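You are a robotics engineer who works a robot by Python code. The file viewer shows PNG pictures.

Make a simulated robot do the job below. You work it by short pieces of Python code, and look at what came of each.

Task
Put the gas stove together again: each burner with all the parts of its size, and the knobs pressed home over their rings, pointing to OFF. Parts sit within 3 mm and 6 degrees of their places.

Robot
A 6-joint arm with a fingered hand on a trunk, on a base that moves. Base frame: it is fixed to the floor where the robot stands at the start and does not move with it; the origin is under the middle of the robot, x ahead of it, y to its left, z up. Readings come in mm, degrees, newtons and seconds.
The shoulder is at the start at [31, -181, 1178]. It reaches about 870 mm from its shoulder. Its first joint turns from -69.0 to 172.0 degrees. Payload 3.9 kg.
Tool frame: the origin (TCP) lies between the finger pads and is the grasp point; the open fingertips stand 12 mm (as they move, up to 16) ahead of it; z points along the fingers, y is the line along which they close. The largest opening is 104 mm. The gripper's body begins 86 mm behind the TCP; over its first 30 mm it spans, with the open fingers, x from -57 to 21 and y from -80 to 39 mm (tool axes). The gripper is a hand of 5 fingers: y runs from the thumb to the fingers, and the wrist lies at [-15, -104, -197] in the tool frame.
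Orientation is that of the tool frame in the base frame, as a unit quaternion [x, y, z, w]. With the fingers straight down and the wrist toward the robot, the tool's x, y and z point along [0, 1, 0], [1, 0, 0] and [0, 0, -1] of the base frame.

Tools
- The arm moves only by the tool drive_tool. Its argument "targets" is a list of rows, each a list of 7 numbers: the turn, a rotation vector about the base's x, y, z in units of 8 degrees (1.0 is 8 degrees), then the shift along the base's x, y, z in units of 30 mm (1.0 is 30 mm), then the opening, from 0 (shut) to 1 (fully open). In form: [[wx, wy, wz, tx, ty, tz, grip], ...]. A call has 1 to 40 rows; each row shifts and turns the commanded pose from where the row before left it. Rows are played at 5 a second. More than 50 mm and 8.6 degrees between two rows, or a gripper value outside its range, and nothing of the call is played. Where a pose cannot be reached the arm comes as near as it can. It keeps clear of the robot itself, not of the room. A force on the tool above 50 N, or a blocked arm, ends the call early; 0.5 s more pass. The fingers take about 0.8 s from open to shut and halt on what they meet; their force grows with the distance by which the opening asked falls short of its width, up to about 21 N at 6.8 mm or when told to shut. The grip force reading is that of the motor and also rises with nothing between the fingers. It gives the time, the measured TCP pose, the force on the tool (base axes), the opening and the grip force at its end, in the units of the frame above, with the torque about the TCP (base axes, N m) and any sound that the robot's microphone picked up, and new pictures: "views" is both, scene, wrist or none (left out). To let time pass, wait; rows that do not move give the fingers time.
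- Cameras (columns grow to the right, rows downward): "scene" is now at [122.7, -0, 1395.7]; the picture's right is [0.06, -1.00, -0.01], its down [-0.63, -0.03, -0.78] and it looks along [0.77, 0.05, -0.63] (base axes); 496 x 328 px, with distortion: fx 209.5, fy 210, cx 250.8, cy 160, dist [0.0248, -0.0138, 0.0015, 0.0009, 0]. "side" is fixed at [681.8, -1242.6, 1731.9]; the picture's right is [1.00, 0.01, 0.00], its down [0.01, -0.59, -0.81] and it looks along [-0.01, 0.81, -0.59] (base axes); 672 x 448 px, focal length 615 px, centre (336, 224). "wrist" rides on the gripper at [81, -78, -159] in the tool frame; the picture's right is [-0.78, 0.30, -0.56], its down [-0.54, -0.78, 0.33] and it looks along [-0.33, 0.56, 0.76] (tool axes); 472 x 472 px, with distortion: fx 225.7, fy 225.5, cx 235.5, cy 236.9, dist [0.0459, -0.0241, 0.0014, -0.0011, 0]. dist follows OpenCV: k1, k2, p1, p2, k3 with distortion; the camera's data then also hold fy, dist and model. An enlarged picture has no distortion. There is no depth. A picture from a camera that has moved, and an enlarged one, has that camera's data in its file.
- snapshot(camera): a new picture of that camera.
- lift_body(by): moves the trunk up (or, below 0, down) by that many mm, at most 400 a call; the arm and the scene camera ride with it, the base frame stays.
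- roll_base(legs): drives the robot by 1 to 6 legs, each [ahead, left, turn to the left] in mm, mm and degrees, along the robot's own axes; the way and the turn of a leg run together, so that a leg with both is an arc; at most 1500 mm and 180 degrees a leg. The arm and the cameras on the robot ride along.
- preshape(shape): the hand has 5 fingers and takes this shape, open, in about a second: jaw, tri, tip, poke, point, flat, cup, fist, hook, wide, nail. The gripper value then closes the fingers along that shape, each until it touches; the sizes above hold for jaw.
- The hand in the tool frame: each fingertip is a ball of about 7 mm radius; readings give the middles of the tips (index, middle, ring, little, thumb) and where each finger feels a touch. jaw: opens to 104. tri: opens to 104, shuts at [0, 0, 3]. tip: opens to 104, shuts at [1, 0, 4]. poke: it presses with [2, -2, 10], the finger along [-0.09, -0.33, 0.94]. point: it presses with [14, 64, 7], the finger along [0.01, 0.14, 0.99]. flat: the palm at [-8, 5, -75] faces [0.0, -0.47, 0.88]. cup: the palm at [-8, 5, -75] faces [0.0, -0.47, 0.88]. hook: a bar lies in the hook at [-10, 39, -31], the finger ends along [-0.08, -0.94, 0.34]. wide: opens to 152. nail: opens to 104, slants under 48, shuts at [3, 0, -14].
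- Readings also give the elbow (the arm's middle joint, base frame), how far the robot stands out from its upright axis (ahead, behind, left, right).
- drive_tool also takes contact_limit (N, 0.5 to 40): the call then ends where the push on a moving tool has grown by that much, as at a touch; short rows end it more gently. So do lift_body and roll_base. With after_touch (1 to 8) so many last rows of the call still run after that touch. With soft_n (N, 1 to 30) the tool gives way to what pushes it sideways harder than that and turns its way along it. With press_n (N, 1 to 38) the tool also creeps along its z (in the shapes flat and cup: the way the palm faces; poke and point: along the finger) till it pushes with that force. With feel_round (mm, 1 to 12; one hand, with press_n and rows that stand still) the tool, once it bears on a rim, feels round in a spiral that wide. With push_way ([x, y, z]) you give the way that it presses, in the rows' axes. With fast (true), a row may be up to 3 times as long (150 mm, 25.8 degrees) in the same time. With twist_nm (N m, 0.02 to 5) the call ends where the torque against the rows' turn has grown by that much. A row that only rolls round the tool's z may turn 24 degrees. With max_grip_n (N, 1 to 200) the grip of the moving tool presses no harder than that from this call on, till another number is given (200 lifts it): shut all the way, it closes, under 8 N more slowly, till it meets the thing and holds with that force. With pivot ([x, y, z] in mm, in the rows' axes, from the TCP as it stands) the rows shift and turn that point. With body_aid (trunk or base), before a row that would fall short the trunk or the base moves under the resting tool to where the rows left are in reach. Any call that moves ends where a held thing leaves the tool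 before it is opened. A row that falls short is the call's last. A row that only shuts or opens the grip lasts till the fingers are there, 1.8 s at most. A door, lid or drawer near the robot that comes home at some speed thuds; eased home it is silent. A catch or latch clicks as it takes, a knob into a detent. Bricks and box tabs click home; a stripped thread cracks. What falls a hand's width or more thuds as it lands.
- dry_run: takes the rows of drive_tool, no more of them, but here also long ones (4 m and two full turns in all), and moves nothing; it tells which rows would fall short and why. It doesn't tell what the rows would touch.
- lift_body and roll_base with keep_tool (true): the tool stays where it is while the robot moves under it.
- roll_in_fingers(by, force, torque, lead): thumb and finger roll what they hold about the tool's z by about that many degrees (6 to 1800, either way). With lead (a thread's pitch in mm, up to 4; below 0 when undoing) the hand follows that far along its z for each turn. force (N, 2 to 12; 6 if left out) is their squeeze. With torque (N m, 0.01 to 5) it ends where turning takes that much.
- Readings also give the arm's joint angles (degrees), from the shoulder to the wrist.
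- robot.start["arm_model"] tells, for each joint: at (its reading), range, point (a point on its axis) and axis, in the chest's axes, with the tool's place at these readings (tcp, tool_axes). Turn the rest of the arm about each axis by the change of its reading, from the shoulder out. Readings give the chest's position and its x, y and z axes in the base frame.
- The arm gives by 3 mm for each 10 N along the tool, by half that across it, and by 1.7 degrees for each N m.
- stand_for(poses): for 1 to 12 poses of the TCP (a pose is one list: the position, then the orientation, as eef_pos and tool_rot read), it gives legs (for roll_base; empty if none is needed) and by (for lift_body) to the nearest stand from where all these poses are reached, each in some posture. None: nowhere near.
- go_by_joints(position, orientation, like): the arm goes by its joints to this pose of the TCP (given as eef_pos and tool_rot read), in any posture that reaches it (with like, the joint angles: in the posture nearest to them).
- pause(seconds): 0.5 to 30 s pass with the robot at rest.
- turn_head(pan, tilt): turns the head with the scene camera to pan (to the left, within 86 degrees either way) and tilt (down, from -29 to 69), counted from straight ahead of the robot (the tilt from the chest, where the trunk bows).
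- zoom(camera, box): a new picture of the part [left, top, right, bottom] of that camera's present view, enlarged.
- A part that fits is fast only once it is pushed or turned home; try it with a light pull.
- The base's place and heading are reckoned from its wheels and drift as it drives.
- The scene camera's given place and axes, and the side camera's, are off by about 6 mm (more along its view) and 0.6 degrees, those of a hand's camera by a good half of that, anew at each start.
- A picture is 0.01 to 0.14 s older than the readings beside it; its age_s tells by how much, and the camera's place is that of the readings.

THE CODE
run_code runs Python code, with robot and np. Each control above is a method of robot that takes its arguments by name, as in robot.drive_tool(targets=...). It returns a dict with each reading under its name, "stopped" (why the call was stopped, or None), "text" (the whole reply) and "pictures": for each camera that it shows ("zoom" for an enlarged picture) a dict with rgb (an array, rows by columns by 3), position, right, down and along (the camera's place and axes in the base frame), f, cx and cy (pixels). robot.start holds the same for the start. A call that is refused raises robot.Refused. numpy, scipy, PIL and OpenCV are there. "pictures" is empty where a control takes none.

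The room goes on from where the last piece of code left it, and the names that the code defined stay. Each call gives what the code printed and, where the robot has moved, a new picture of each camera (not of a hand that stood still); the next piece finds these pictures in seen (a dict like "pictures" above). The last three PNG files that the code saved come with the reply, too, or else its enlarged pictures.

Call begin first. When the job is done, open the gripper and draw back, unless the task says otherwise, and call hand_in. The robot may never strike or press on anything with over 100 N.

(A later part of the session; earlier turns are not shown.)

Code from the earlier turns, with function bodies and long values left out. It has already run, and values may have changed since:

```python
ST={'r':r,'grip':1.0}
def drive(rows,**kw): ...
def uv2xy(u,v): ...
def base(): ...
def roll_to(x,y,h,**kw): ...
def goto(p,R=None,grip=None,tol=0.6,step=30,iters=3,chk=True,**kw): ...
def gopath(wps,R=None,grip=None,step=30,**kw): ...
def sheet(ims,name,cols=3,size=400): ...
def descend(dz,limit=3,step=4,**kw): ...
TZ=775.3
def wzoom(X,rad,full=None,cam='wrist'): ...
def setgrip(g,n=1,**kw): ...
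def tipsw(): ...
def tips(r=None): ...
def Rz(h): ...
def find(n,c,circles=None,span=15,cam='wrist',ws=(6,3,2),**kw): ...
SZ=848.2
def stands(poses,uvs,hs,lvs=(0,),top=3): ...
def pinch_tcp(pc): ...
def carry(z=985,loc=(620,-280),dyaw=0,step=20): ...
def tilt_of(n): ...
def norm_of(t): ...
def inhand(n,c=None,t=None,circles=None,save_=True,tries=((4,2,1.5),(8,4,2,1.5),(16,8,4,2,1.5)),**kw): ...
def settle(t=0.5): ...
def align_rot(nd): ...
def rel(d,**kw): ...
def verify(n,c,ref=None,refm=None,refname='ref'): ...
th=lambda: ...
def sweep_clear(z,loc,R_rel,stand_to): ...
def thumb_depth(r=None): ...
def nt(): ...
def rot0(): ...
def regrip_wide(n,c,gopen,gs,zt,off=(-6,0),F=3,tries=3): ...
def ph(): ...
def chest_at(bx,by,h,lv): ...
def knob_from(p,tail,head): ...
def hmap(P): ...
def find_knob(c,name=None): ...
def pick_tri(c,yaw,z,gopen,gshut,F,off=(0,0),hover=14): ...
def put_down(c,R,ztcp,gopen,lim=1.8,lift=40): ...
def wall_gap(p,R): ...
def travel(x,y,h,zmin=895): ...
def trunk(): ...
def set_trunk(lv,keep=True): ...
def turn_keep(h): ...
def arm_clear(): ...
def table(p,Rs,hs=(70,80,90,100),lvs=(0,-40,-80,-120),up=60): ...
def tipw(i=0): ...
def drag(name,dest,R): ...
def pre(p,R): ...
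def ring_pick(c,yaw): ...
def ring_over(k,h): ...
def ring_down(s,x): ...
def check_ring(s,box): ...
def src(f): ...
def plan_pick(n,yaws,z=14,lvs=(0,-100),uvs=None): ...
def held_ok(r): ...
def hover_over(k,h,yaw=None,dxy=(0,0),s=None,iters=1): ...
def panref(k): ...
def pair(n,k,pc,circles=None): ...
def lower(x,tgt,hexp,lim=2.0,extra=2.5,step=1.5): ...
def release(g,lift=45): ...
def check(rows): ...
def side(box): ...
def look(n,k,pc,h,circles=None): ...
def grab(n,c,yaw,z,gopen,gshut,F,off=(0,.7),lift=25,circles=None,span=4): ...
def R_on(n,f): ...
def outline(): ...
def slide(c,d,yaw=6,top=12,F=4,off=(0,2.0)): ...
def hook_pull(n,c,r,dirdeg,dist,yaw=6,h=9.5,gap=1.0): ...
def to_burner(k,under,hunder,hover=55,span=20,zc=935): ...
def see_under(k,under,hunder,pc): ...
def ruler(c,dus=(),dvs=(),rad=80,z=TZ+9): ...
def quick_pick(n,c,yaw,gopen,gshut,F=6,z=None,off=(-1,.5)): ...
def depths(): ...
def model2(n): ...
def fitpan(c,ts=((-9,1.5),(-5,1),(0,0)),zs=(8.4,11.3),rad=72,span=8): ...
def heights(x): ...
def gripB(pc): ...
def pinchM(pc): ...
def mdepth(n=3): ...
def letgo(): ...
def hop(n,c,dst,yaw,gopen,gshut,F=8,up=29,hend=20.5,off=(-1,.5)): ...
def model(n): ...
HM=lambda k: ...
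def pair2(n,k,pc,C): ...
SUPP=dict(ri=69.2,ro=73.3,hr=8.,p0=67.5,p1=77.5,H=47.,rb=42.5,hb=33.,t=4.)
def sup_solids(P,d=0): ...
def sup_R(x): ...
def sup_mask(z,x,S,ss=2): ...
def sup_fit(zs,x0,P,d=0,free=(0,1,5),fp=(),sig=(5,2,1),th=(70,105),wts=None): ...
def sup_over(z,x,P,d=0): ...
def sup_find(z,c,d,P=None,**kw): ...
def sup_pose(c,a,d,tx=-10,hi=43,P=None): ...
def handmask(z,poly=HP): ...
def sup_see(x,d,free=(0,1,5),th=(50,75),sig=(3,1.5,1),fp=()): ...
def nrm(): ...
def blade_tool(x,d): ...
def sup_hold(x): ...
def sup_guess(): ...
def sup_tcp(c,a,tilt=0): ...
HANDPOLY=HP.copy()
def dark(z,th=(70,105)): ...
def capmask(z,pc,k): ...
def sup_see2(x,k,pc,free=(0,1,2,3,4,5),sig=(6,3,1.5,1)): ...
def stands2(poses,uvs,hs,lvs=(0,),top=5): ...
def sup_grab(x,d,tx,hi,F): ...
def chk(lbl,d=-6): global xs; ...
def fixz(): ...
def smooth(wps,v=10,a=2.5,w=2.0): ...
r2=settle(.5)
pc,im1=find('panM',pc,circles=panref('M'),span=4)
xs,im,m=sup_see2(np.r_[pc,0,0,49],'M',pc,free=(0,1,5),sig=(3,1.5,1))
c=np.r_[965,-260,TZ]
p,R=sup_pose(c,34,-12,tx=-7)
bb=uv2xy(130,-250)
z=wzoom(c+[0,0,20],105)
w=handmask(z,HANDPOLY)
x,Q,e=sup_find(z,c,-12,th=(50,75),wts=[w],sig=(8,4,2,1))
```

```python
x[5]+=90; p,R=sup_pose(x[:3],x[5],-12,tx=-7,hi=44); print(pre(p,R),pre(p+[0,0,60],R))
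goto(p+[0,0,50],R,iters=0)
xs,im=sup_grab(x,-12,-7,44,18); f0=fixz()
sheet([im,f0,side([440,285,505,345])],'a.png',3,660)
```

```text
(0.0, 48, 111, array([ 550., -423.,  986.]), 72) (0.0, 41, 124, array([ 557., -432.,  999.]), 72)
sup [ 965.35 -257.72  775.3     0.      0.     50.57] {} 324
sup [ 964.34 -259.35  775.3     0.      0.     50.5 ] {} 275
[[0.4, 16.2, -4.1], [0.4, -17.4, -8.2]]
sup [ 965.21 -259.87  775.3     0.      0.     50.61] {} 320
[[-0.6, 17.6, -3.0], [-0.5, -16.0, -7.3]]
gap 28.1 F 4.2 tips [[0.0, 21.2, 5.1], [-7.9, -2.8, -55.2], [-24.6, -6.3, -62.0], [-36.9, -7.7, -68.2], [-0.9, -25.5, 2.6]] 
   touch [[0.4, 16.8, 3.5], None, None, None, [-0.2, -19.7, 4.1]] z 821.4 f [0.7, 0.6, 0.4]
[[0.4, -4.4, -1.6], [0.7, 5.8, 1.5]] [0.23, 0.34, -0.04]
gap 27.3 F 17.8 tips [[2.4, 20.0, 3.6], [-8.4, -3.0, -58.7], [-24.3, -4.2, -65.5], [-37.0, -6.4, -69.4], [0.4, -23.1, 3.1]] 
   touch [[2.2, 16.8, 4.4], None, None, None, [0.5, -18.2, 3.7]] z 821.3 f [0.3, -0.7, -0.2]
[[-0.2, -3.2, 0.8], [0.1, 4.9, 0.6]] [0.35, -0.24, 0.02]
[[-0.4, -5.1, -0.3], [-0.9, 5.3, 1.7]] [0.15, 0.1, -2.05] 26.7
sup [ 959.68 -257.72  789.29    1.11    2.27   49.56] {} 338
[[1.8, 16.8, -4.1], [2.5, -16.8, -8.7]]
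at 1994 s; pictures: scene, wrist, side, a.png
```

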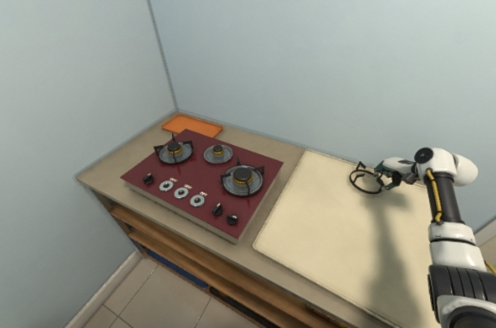

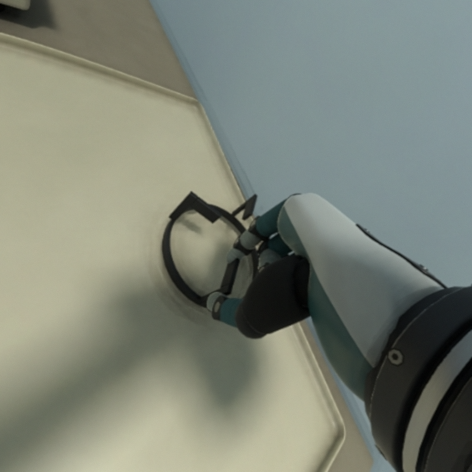

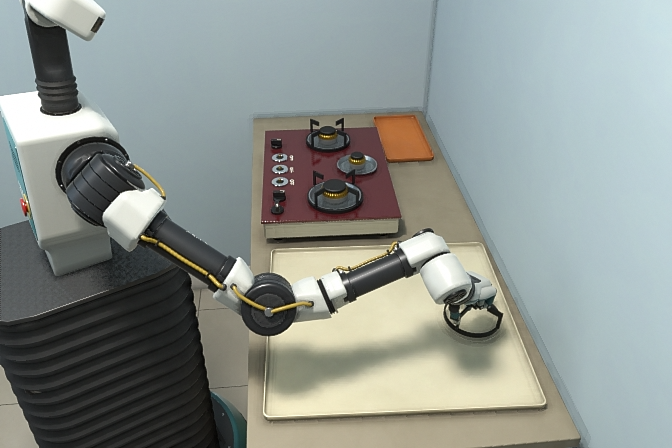

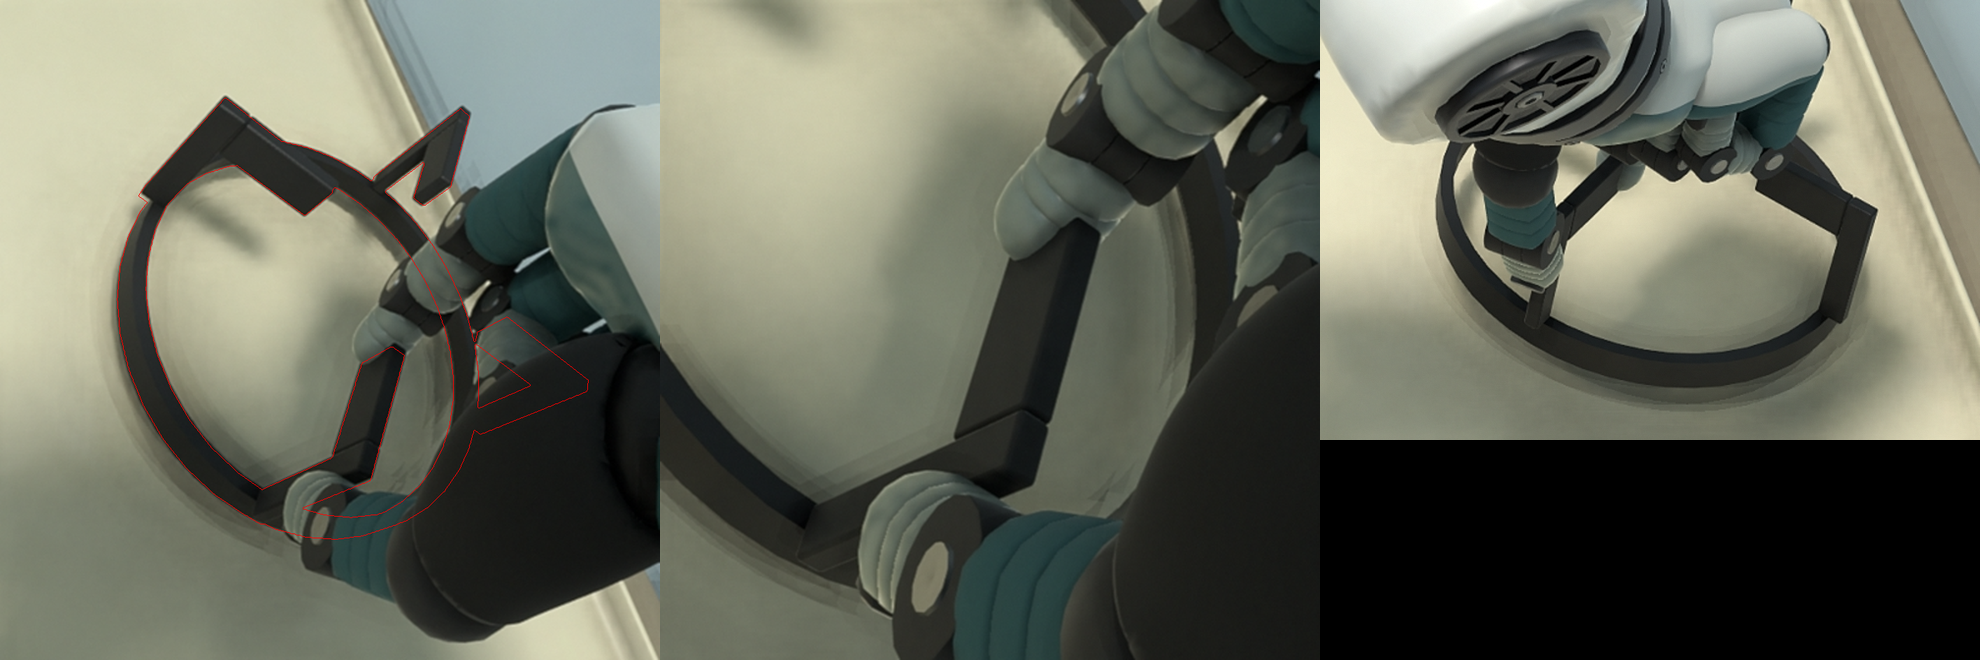

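```python
g=sup_guess()
smooth([sup_tcp([g[0]-15,g[1]+8,TZ+22],g[5]),sup_tcp([880,-170,TZ+22],45)],v=8); f1=fixz(); B=chk('moved',-12); tips()
r=settle(3); f2=fixz(); tips()
sheet([f0,f1,f2],'a.png',3,600)
```

```text
sup [ 879.01 -172.15  796.29   -0.23    0.41   46.58] {} 250
moved [[0.4, 15.2, -4.0], [0.0, -18.4, -8.7]] [[0.2, -4.5, -0.1], [-0.3, 5.1, 0.6]] 26.6 17.6
gap 26.6 F 17.6 tips [[2.0, 21.9, 4.8], [-8.4, -3.0, -58.7], [-24.3, -4.2, -65.5], [-37.0, -6.4, -69.4], [2.4, -23.0, 3.2]] 
   touch [[2.2, 17.4, 4.7], None, None, None, [2.1, -17.9, 3.8]] z 841.8 f [0.2, -0.8, -1.4]
gap 26.6 F 17.9 tips [[2.0, 21.9, 4.8], [-8.4, -3.0, -58.7], [-24.3, -4.2, -65.5], [-37.0, -6.4, -69.4], [2.4, -23.0, 3.2]] 
   touch [[1.8, 17.4, 3.2], None, None, None, [1.6, -17.7, 4.4]] z 841.8 f [-0.7, -0.6, -2.1]
at 2002 s; pictures: scene, wrist, side, a.png
```

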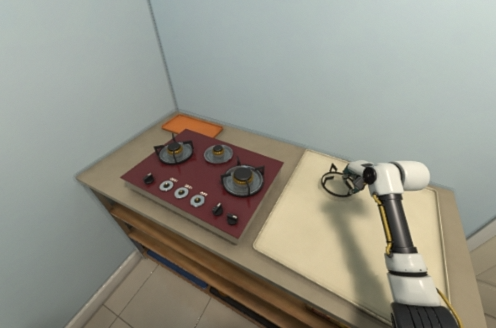

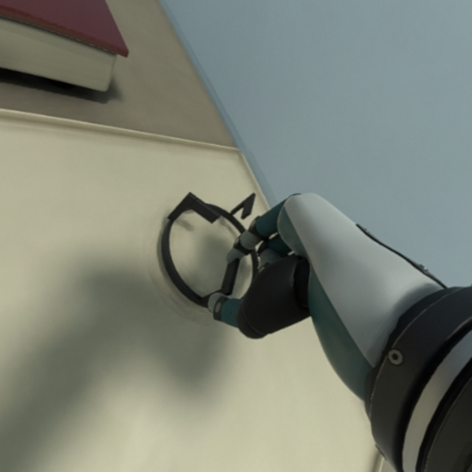

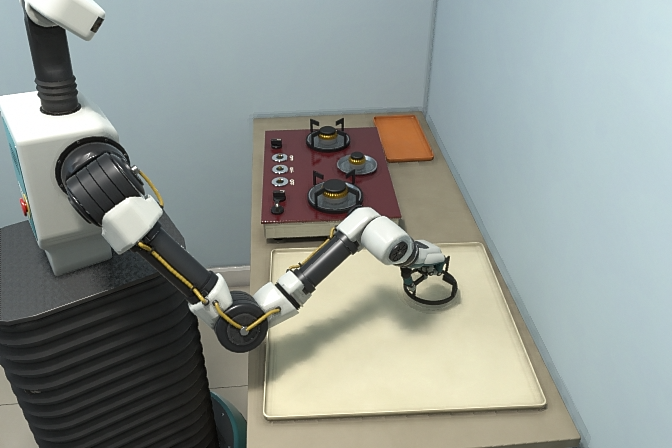

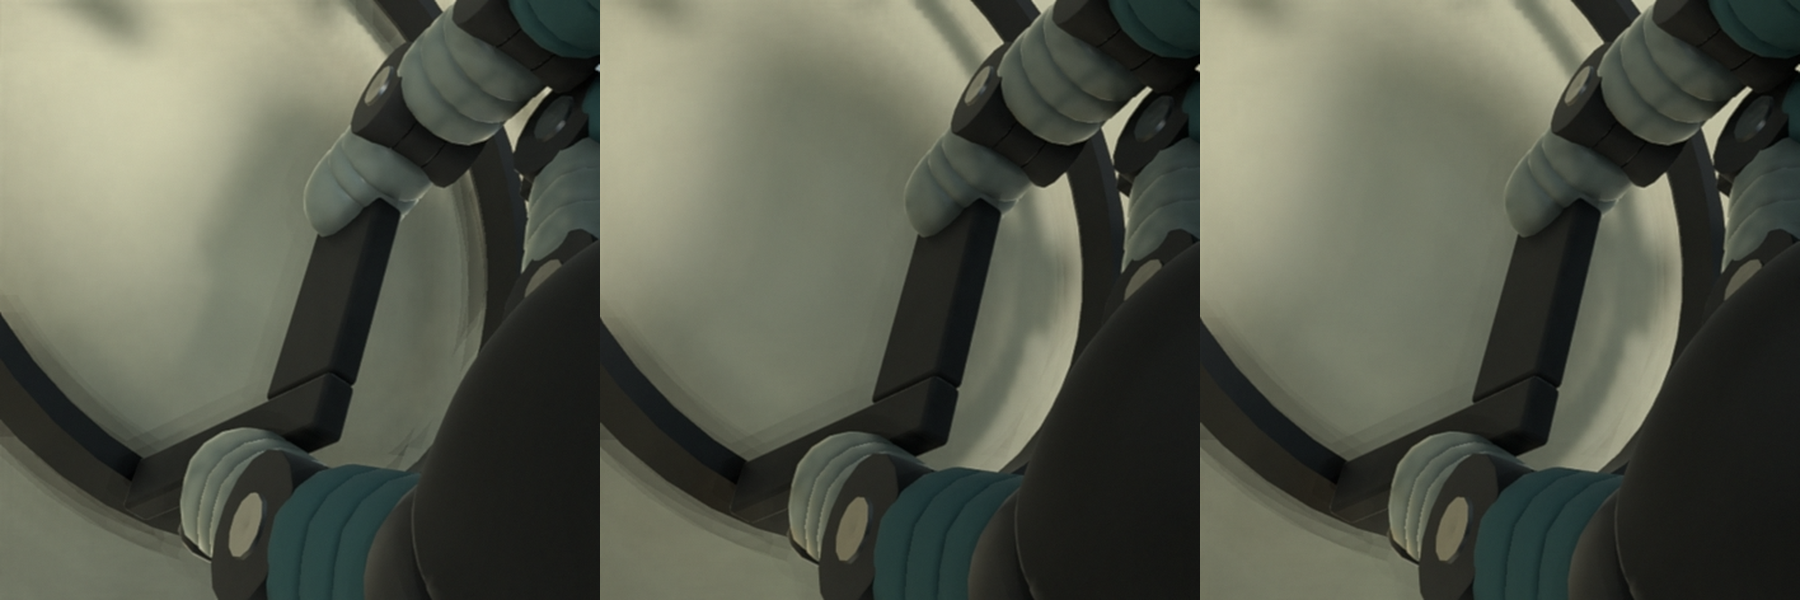

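```python
b=base(); bb=uv2xy(0,-110)
r=roll_to(b[0]-110,b[1]+25,b[2],contact_limit=8); print(base(),r['stopped'],nrm(),sup_guess())
b=base(); tgt=np.r_[b[:2],0]+Rz(b[2]).apply([707,-379,SZ+76]); g=sup_guess(); print(tgt)
smooth([sup_tcp([g[0]+40,g[1],SZ],38),sup_tcp(tgt,b[2]-6)],v=9); f1=fixz(); print(nrm())
r=roll_to(bb[0],bb[1],b[2],contact_limit=8); print(base(),r['stopped'],nrm(),sup_guess()); f2=fixz()
sheet([f0,f1,f2],'a.png',3,600)
```

```text
[  47.7 -208.7   33.3] None [[-0.1, -2.6, 0.8], [-1.7, 4.3, -0.1]] [ 769.41 -147.65  796.79   -0.23    0.41   46.58]
[ 846.7  -137.31  924.2 ]
[[0.4, -2.6, 0.5], [-0.7, 4.3, 0.8]]
[  13.8 -111.7   33.3] None [[1.3, -3.0, -0.5], [-0.2, 3.6, 0.0]] [811.81 -38.86 922.17  -0.17   0.3   27.39]
at 2012 s; pictures: scene, wrist, side, a.png
```

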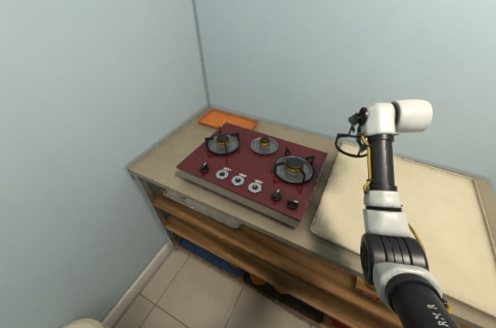

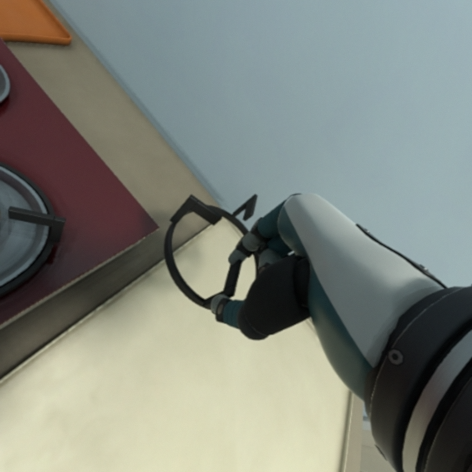

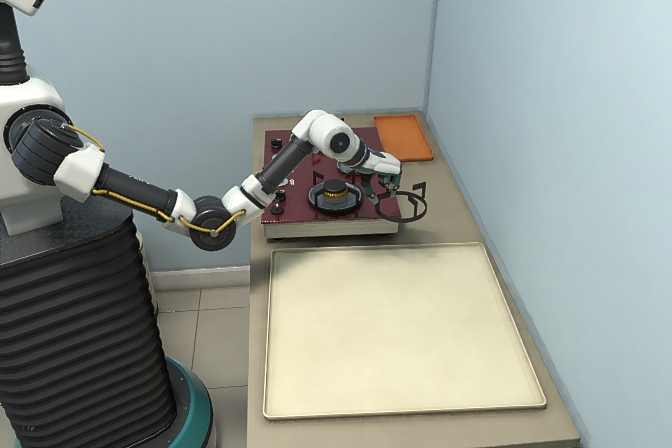

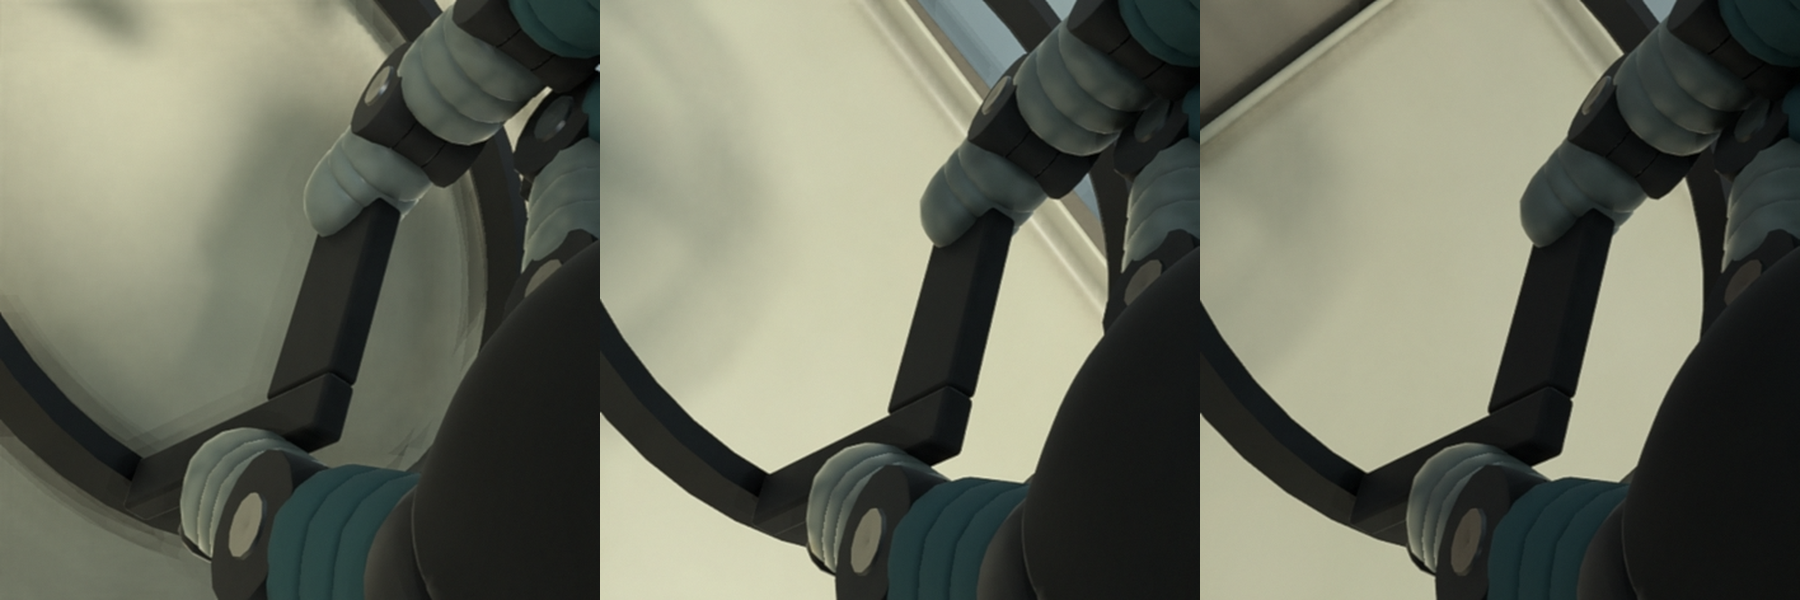

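```python
b=base(); r=roll_to(b[0],b[1],56,contact_limit=8); r=settle(1); f3=fixz(); print(base(),r['stopped'],nrm(),r['mean force']); g=sup_guess(); print(g)
pc,im1=find('panS',np.r_[721,265,SZ],circles=panref('S'),span=20)
xs,im,m=sup_see2(sup_guess(),'S',pc,sig=(4,2,1))
sheet([f3,im1,im,side([322,120,392,185])],'a.png',2,700)
```

```text
[  14.5 -108.3   55.8] None [[0.2, -2.8, 0.6], [-0.8, 4.6, 0.5]] [0.19, -0.18, -1.86]
[723.32 263.66 922.48  -0.13   0.16  49.93]
panS at [720.14 263.94 848.2 ] moved [-0.86 -1.06] (0.51, 101, 145) 
sup [ 5.84 -1.13 74.69 -0.83 -1.   48.8 ] (from the pan) 1851 [[-0.4, 16.1, -4.1], [-0.1, -17.5, -8.7]]
at 2017 s; pictures: scene, wrist, side, a.png
```

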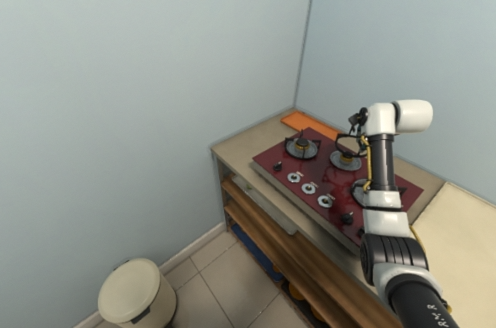

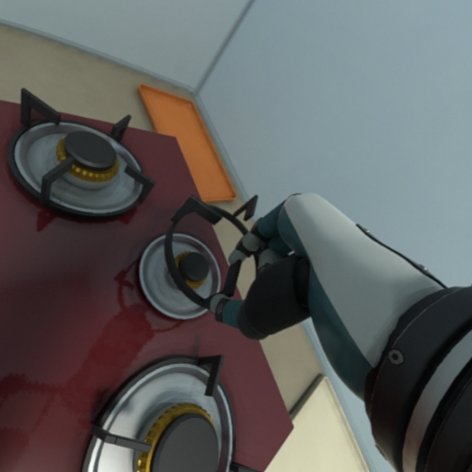

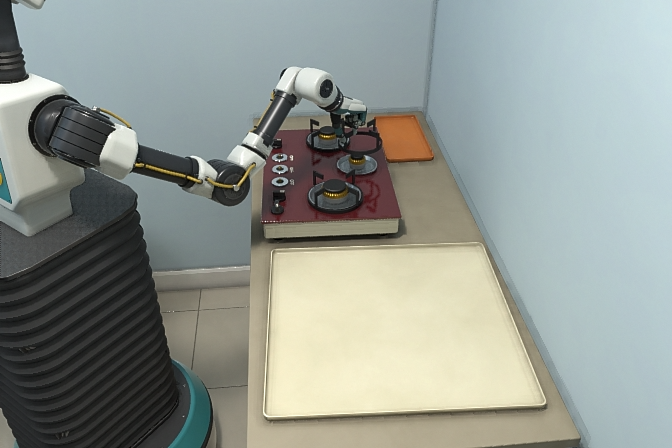

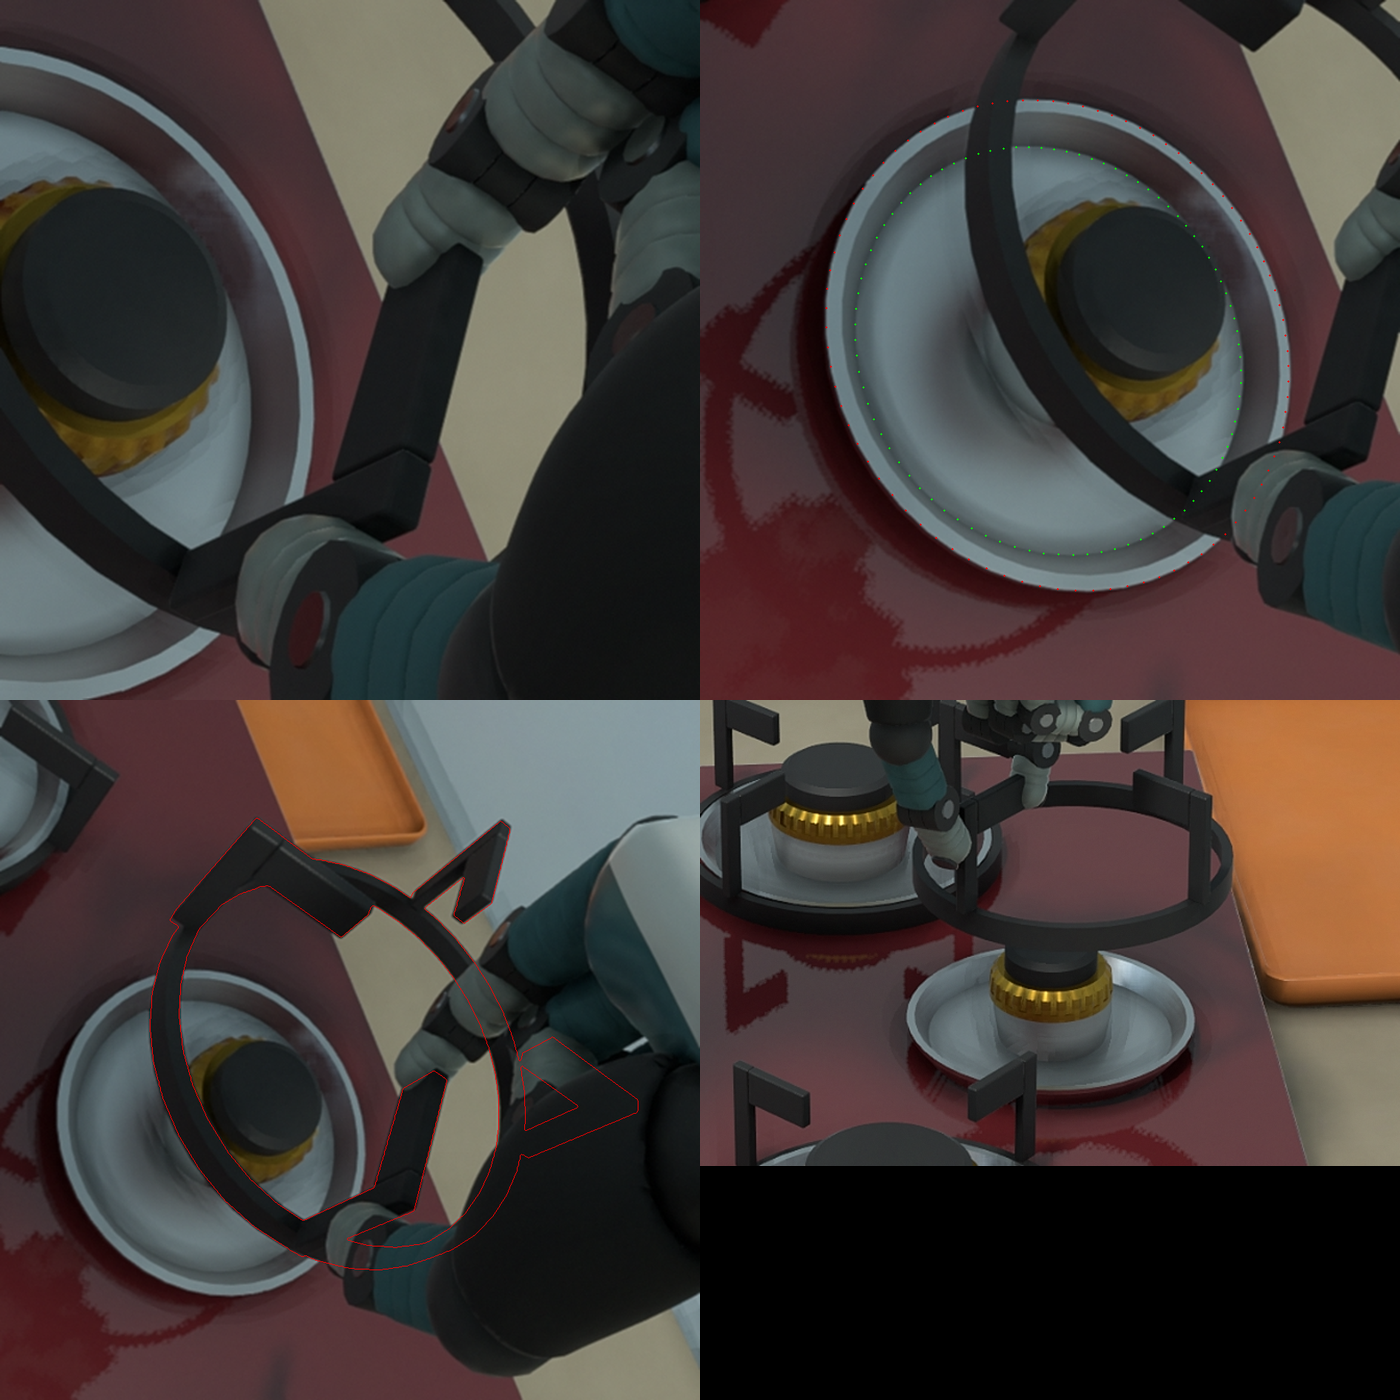

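```python
sup_hold(xs)
smooth([sup_tcp([pc[0],pc[1],SZ+70],49.8),sup_tcp([pc[0],pc[1],SZ+52],49.8)],v=6); settle()
pc,im1=find('panS',pc,circles=panref('S'),span=4)
smooth([sup_tcp([pc[0],pc[1],SZ+17],49.8)],v=6); r=settle(1); print(nrm(),r['mean force'],sup_guess()-np.r_[pc,0,0,0])
xs,im,m=sup_see2(sup_guess(),'S',pc,sig=(3,1.5,1))
sheet([im,side([329,141,385,181])],'a.png',2,900)
```

```text
panS at [718.91 263.08 848.2 ] moved [-1.22 -0.86] (0.42, 80, 100) 
[[0.8, -3.2, 1.4], [0.1, 3.1, 0.3]] [0.35, 0.04, -1.74] [ 0.29 -1.12 16.33 -0.2  -0.2  49.85]
sup [ 1.1  -0.56 16.54 -0.43 -0.17 51.48] (from the pan) 1326 [[-1.4, 17.2, -4.2], [-2.1, -16.3, -9.0]]
at 2022 s; pictures: scene, wrist, side, a.png
```

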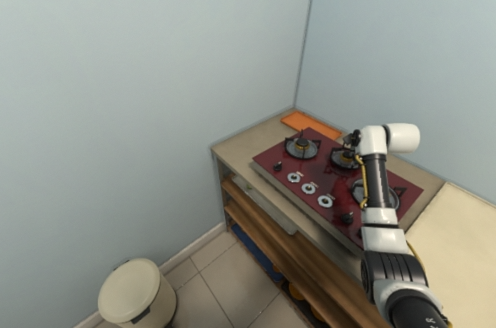

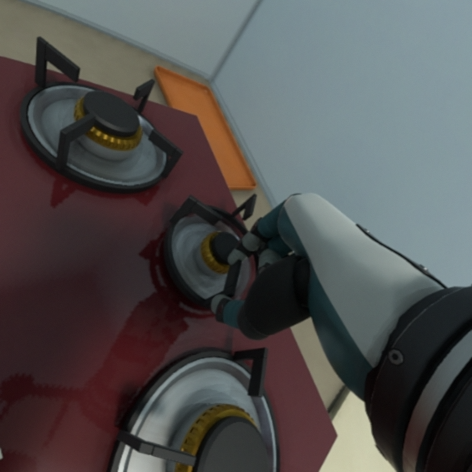

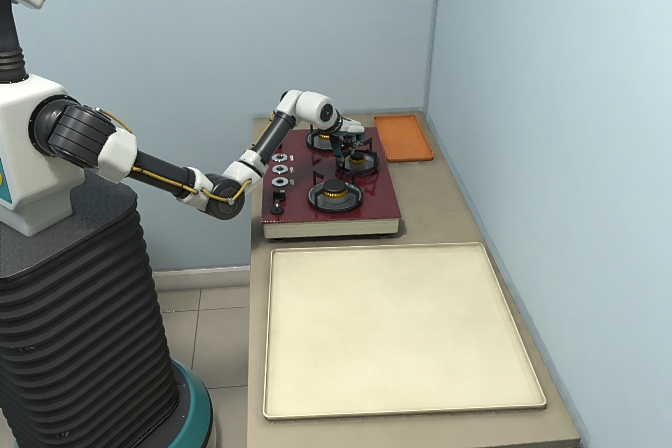

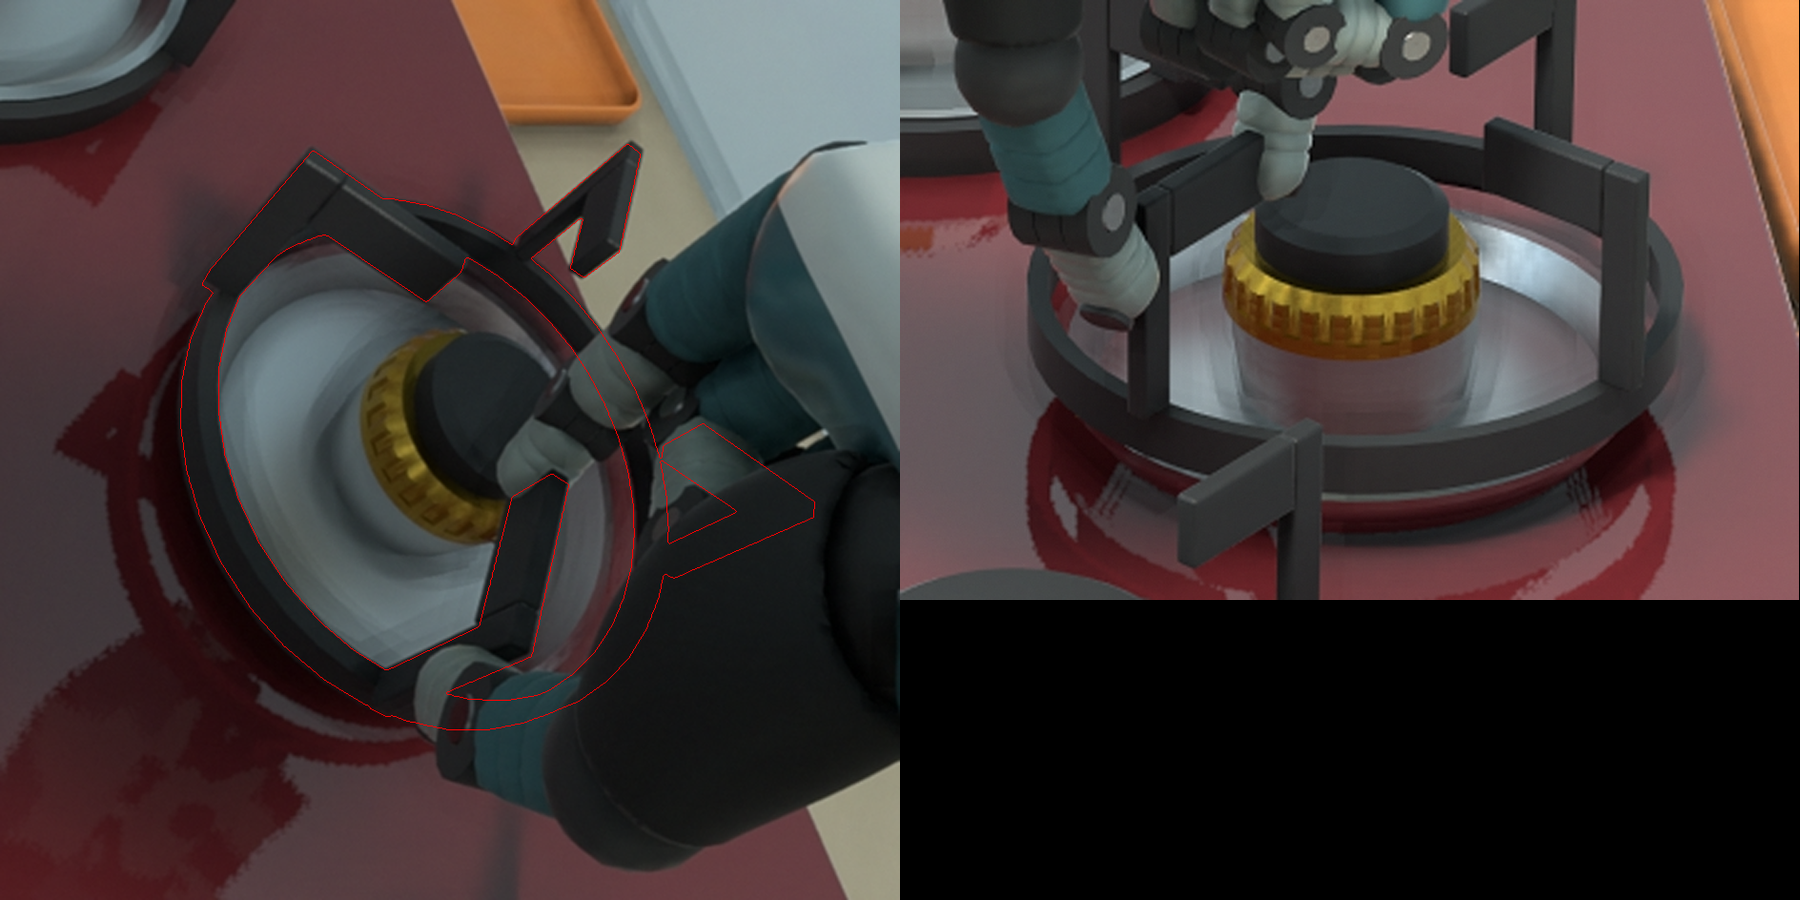

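```python
sup_hold(xs); rel([-.6,.8,-3],step=2)
for i in range(4):
    r=descend(2.5,1.5,1.25); r2=settle(.5); print(r['stopped'],sup_guess()-np.r_[pc,0,0,0],r2['mean force'],nrm(),r2['finger_gap'])
    if r2['mean force'][2]>-1.2: break
xs,im,m=sup_see2(sup_guess(),'S',pc,sig=(3,1.5,1)); print('index h',tipsw()[0][2]-SZ)
sheet([im,side([329,141,385,181])],'a.png',2,900)
```

```text
None [ 0.11  1.17 12.51 -0.39 -0.07 51.48] [-0.25, -0.01, -2.14] [[0.4, -3.0, 1.5], [0.0, 2.6, -0.5]] 26.1
None [-0.39  1.77  8.01 -0.39 -0.07 51.48] [0.2, 0.02, -1.89] [[0.9, -2.2, 0.5], [0.0, 4.1, -0.9]] 26.1
None [-0.5  -0.46  5.84 -0.43 -0.17 51.48] [0.14, -0.23, -1.73] [[0.8, -4.0, 0.7], [-0.5, 3.7, -0.4]] 26.1
None [-0.1   1.14  3.64 -0.43 -0.17 51.48] [0.04, -0.02, -2.03] [[0.2, -3.9, -0.1], [-0.6, 5.3, -0.4]] 25.7
sup [ 0.6   0.04  1.79  0.07 -0.25 50.9 ] (from the pan) 1354 [[-2.5, 16.2, -2.2], [-2.8, -17.4, -6.7]]
index h 47.271154787717705
at 2028 s; pictures: scene, wrist, side, a.png
```

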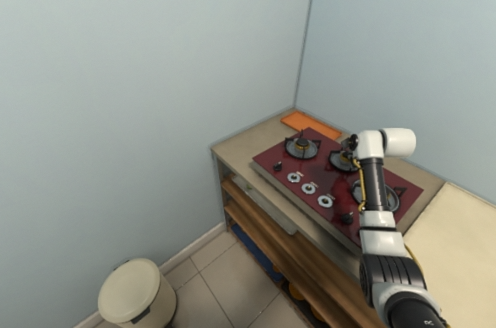

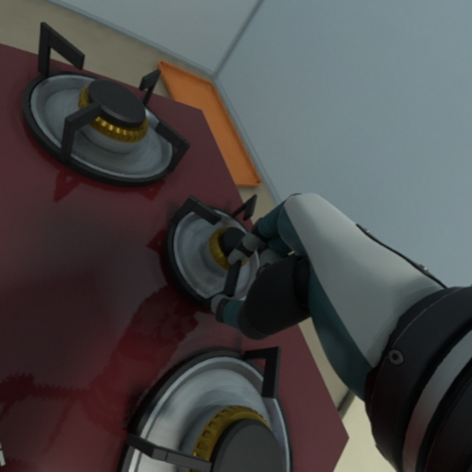

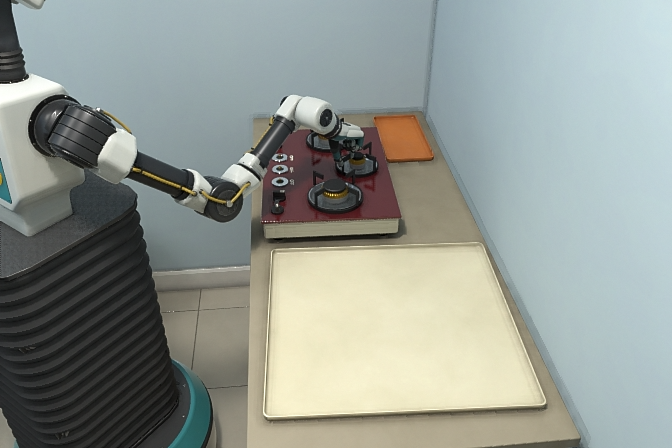

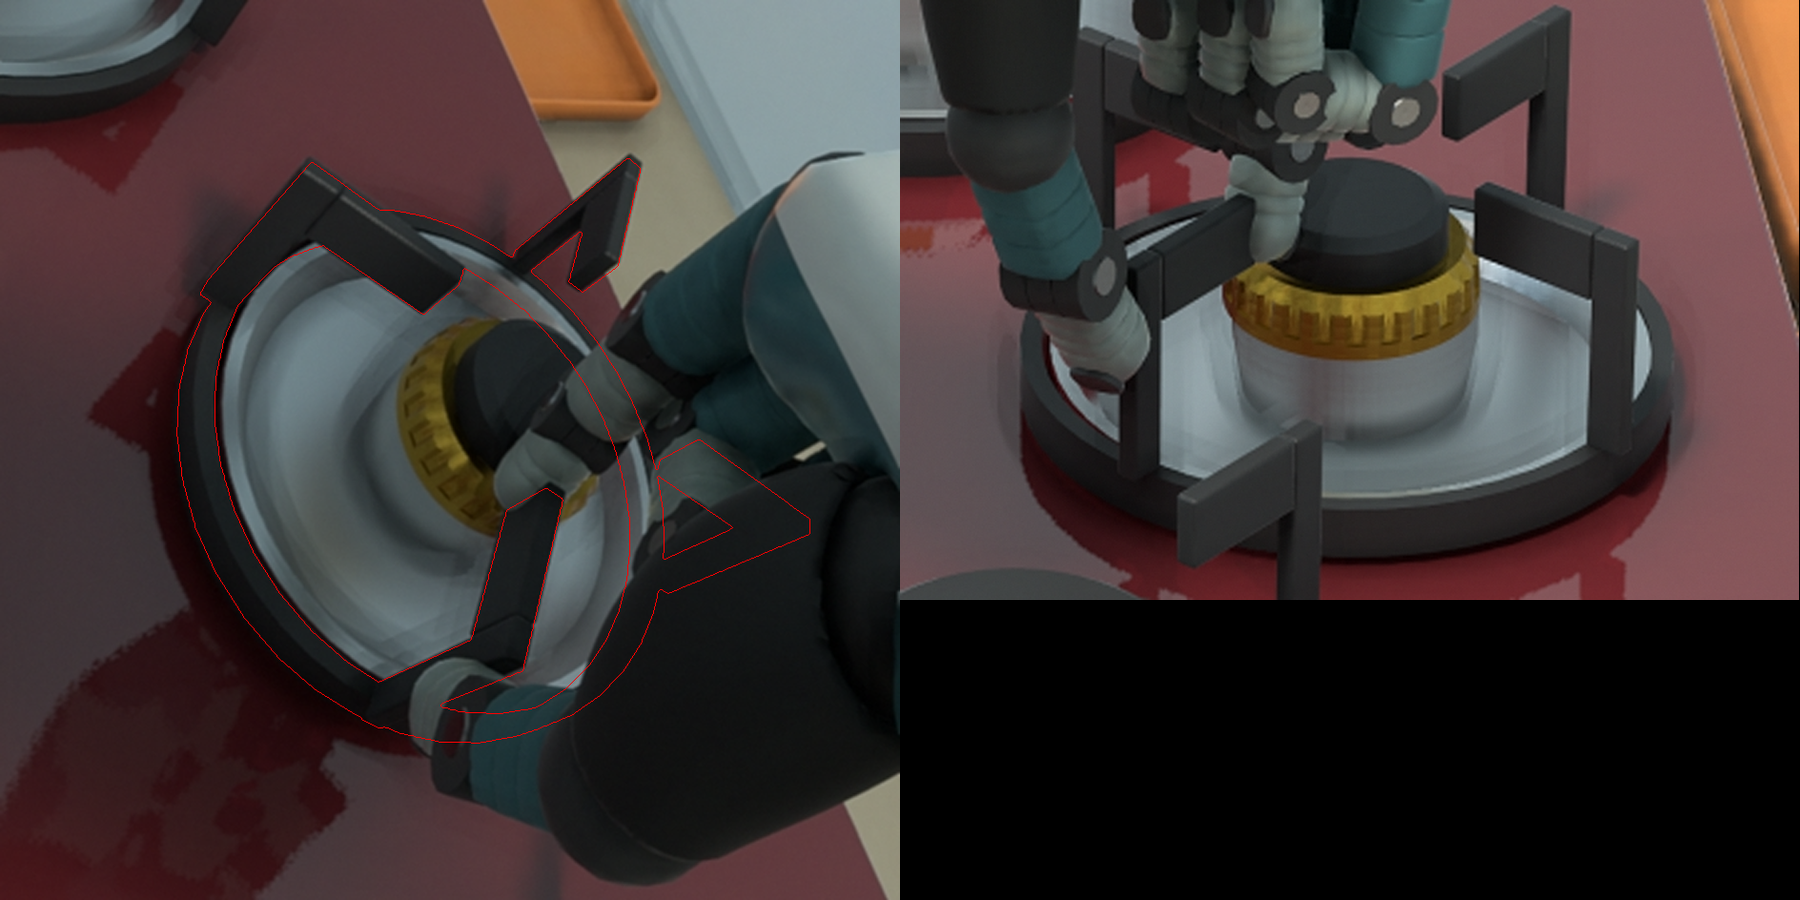

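```python
for F in (8,4,2):
    setgrip(0,2,max_grip_n=F); r2=settle(.5); print(F,r2['mean force'],nrm(),r2['finger_gap'],r2['grasp_force'])
drive([[0,0,0,0,0,0,.33],[0,0,0,0,0,0,.35],[0,0,0,0,0,0,.35]]); r2=settle(.5); tips(); print(r2['mean force'])
if abs(r2['mean force'][2])<.8:
    drive([[0,0,0,0,0,2/30,g_] for g_ in (.35,.36,.38,.40)]+[[0,0,0,0,0,5/30,.45]]*3); tips(); rel([0,0,35],step=8)
    rel([8,-25,10]); settle()
    pc,im1=find('panS',pc,circles=panref('S'),span=4)
    xs,im,m=sup_see2(np.r_[pc,0,0,50],'S',pc,free=(0,1,5),sig=(3,1.5,1))
    sheet([im1,im,side([329,141,385,181])],'a.png',3,660)
```

```text
8 [0.21, -0.11, -2.09] [[1.0, -2.9, -0.2], [0.5, 5.0, 1.6]] 28.0 7.4
4 [0.53, 0.62, -2.11] [[0.8, -4.8, -0.1], [0.8, 6.4, 0.6]] 29.1 4.3
2 [0.54, -0.1, -1.55] [[0.1, -4.9, -1.5], [0.3, 5.7, 0.7]] 31.3 2.0
gap 39.3 F 0.0 tips [[-0.4, 26.4, 3.8], [-9.2, -3.8, -47.9], [-25.8, -5.6, -55.5], [-36.8, -8.0, -61.7], [0.1, -27.1, 3.7]] 
   touch None z 896.7 f [0.4, 0.1, -0.5]
[-0.25, -0.46, -0.06]
gap 45.6 F 0.0 tips [[0.5, 29.9, 4.1], [-9.0, -3.4, -46.2], [-24.9, -6.5, -55.4], [-36.8, -8.0, -61.7], [-0.5, -31.1, 1.9]] 
   touch None z 920.1 f [-0.2, 0.3, -0.4]
panS at [720.54 263.03 848.2 ] moved [ 1.62 -0.05] (0.48, 140, 153) 
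sup [-0.43  0.96  0.    0.    0.   50.48] (from the pan) 2018 [[22.9, 21.2, 66.9], [22.8, -12.4, 62.2]]
at 2039 s; pictures: scene, wrist, side, a.png
```

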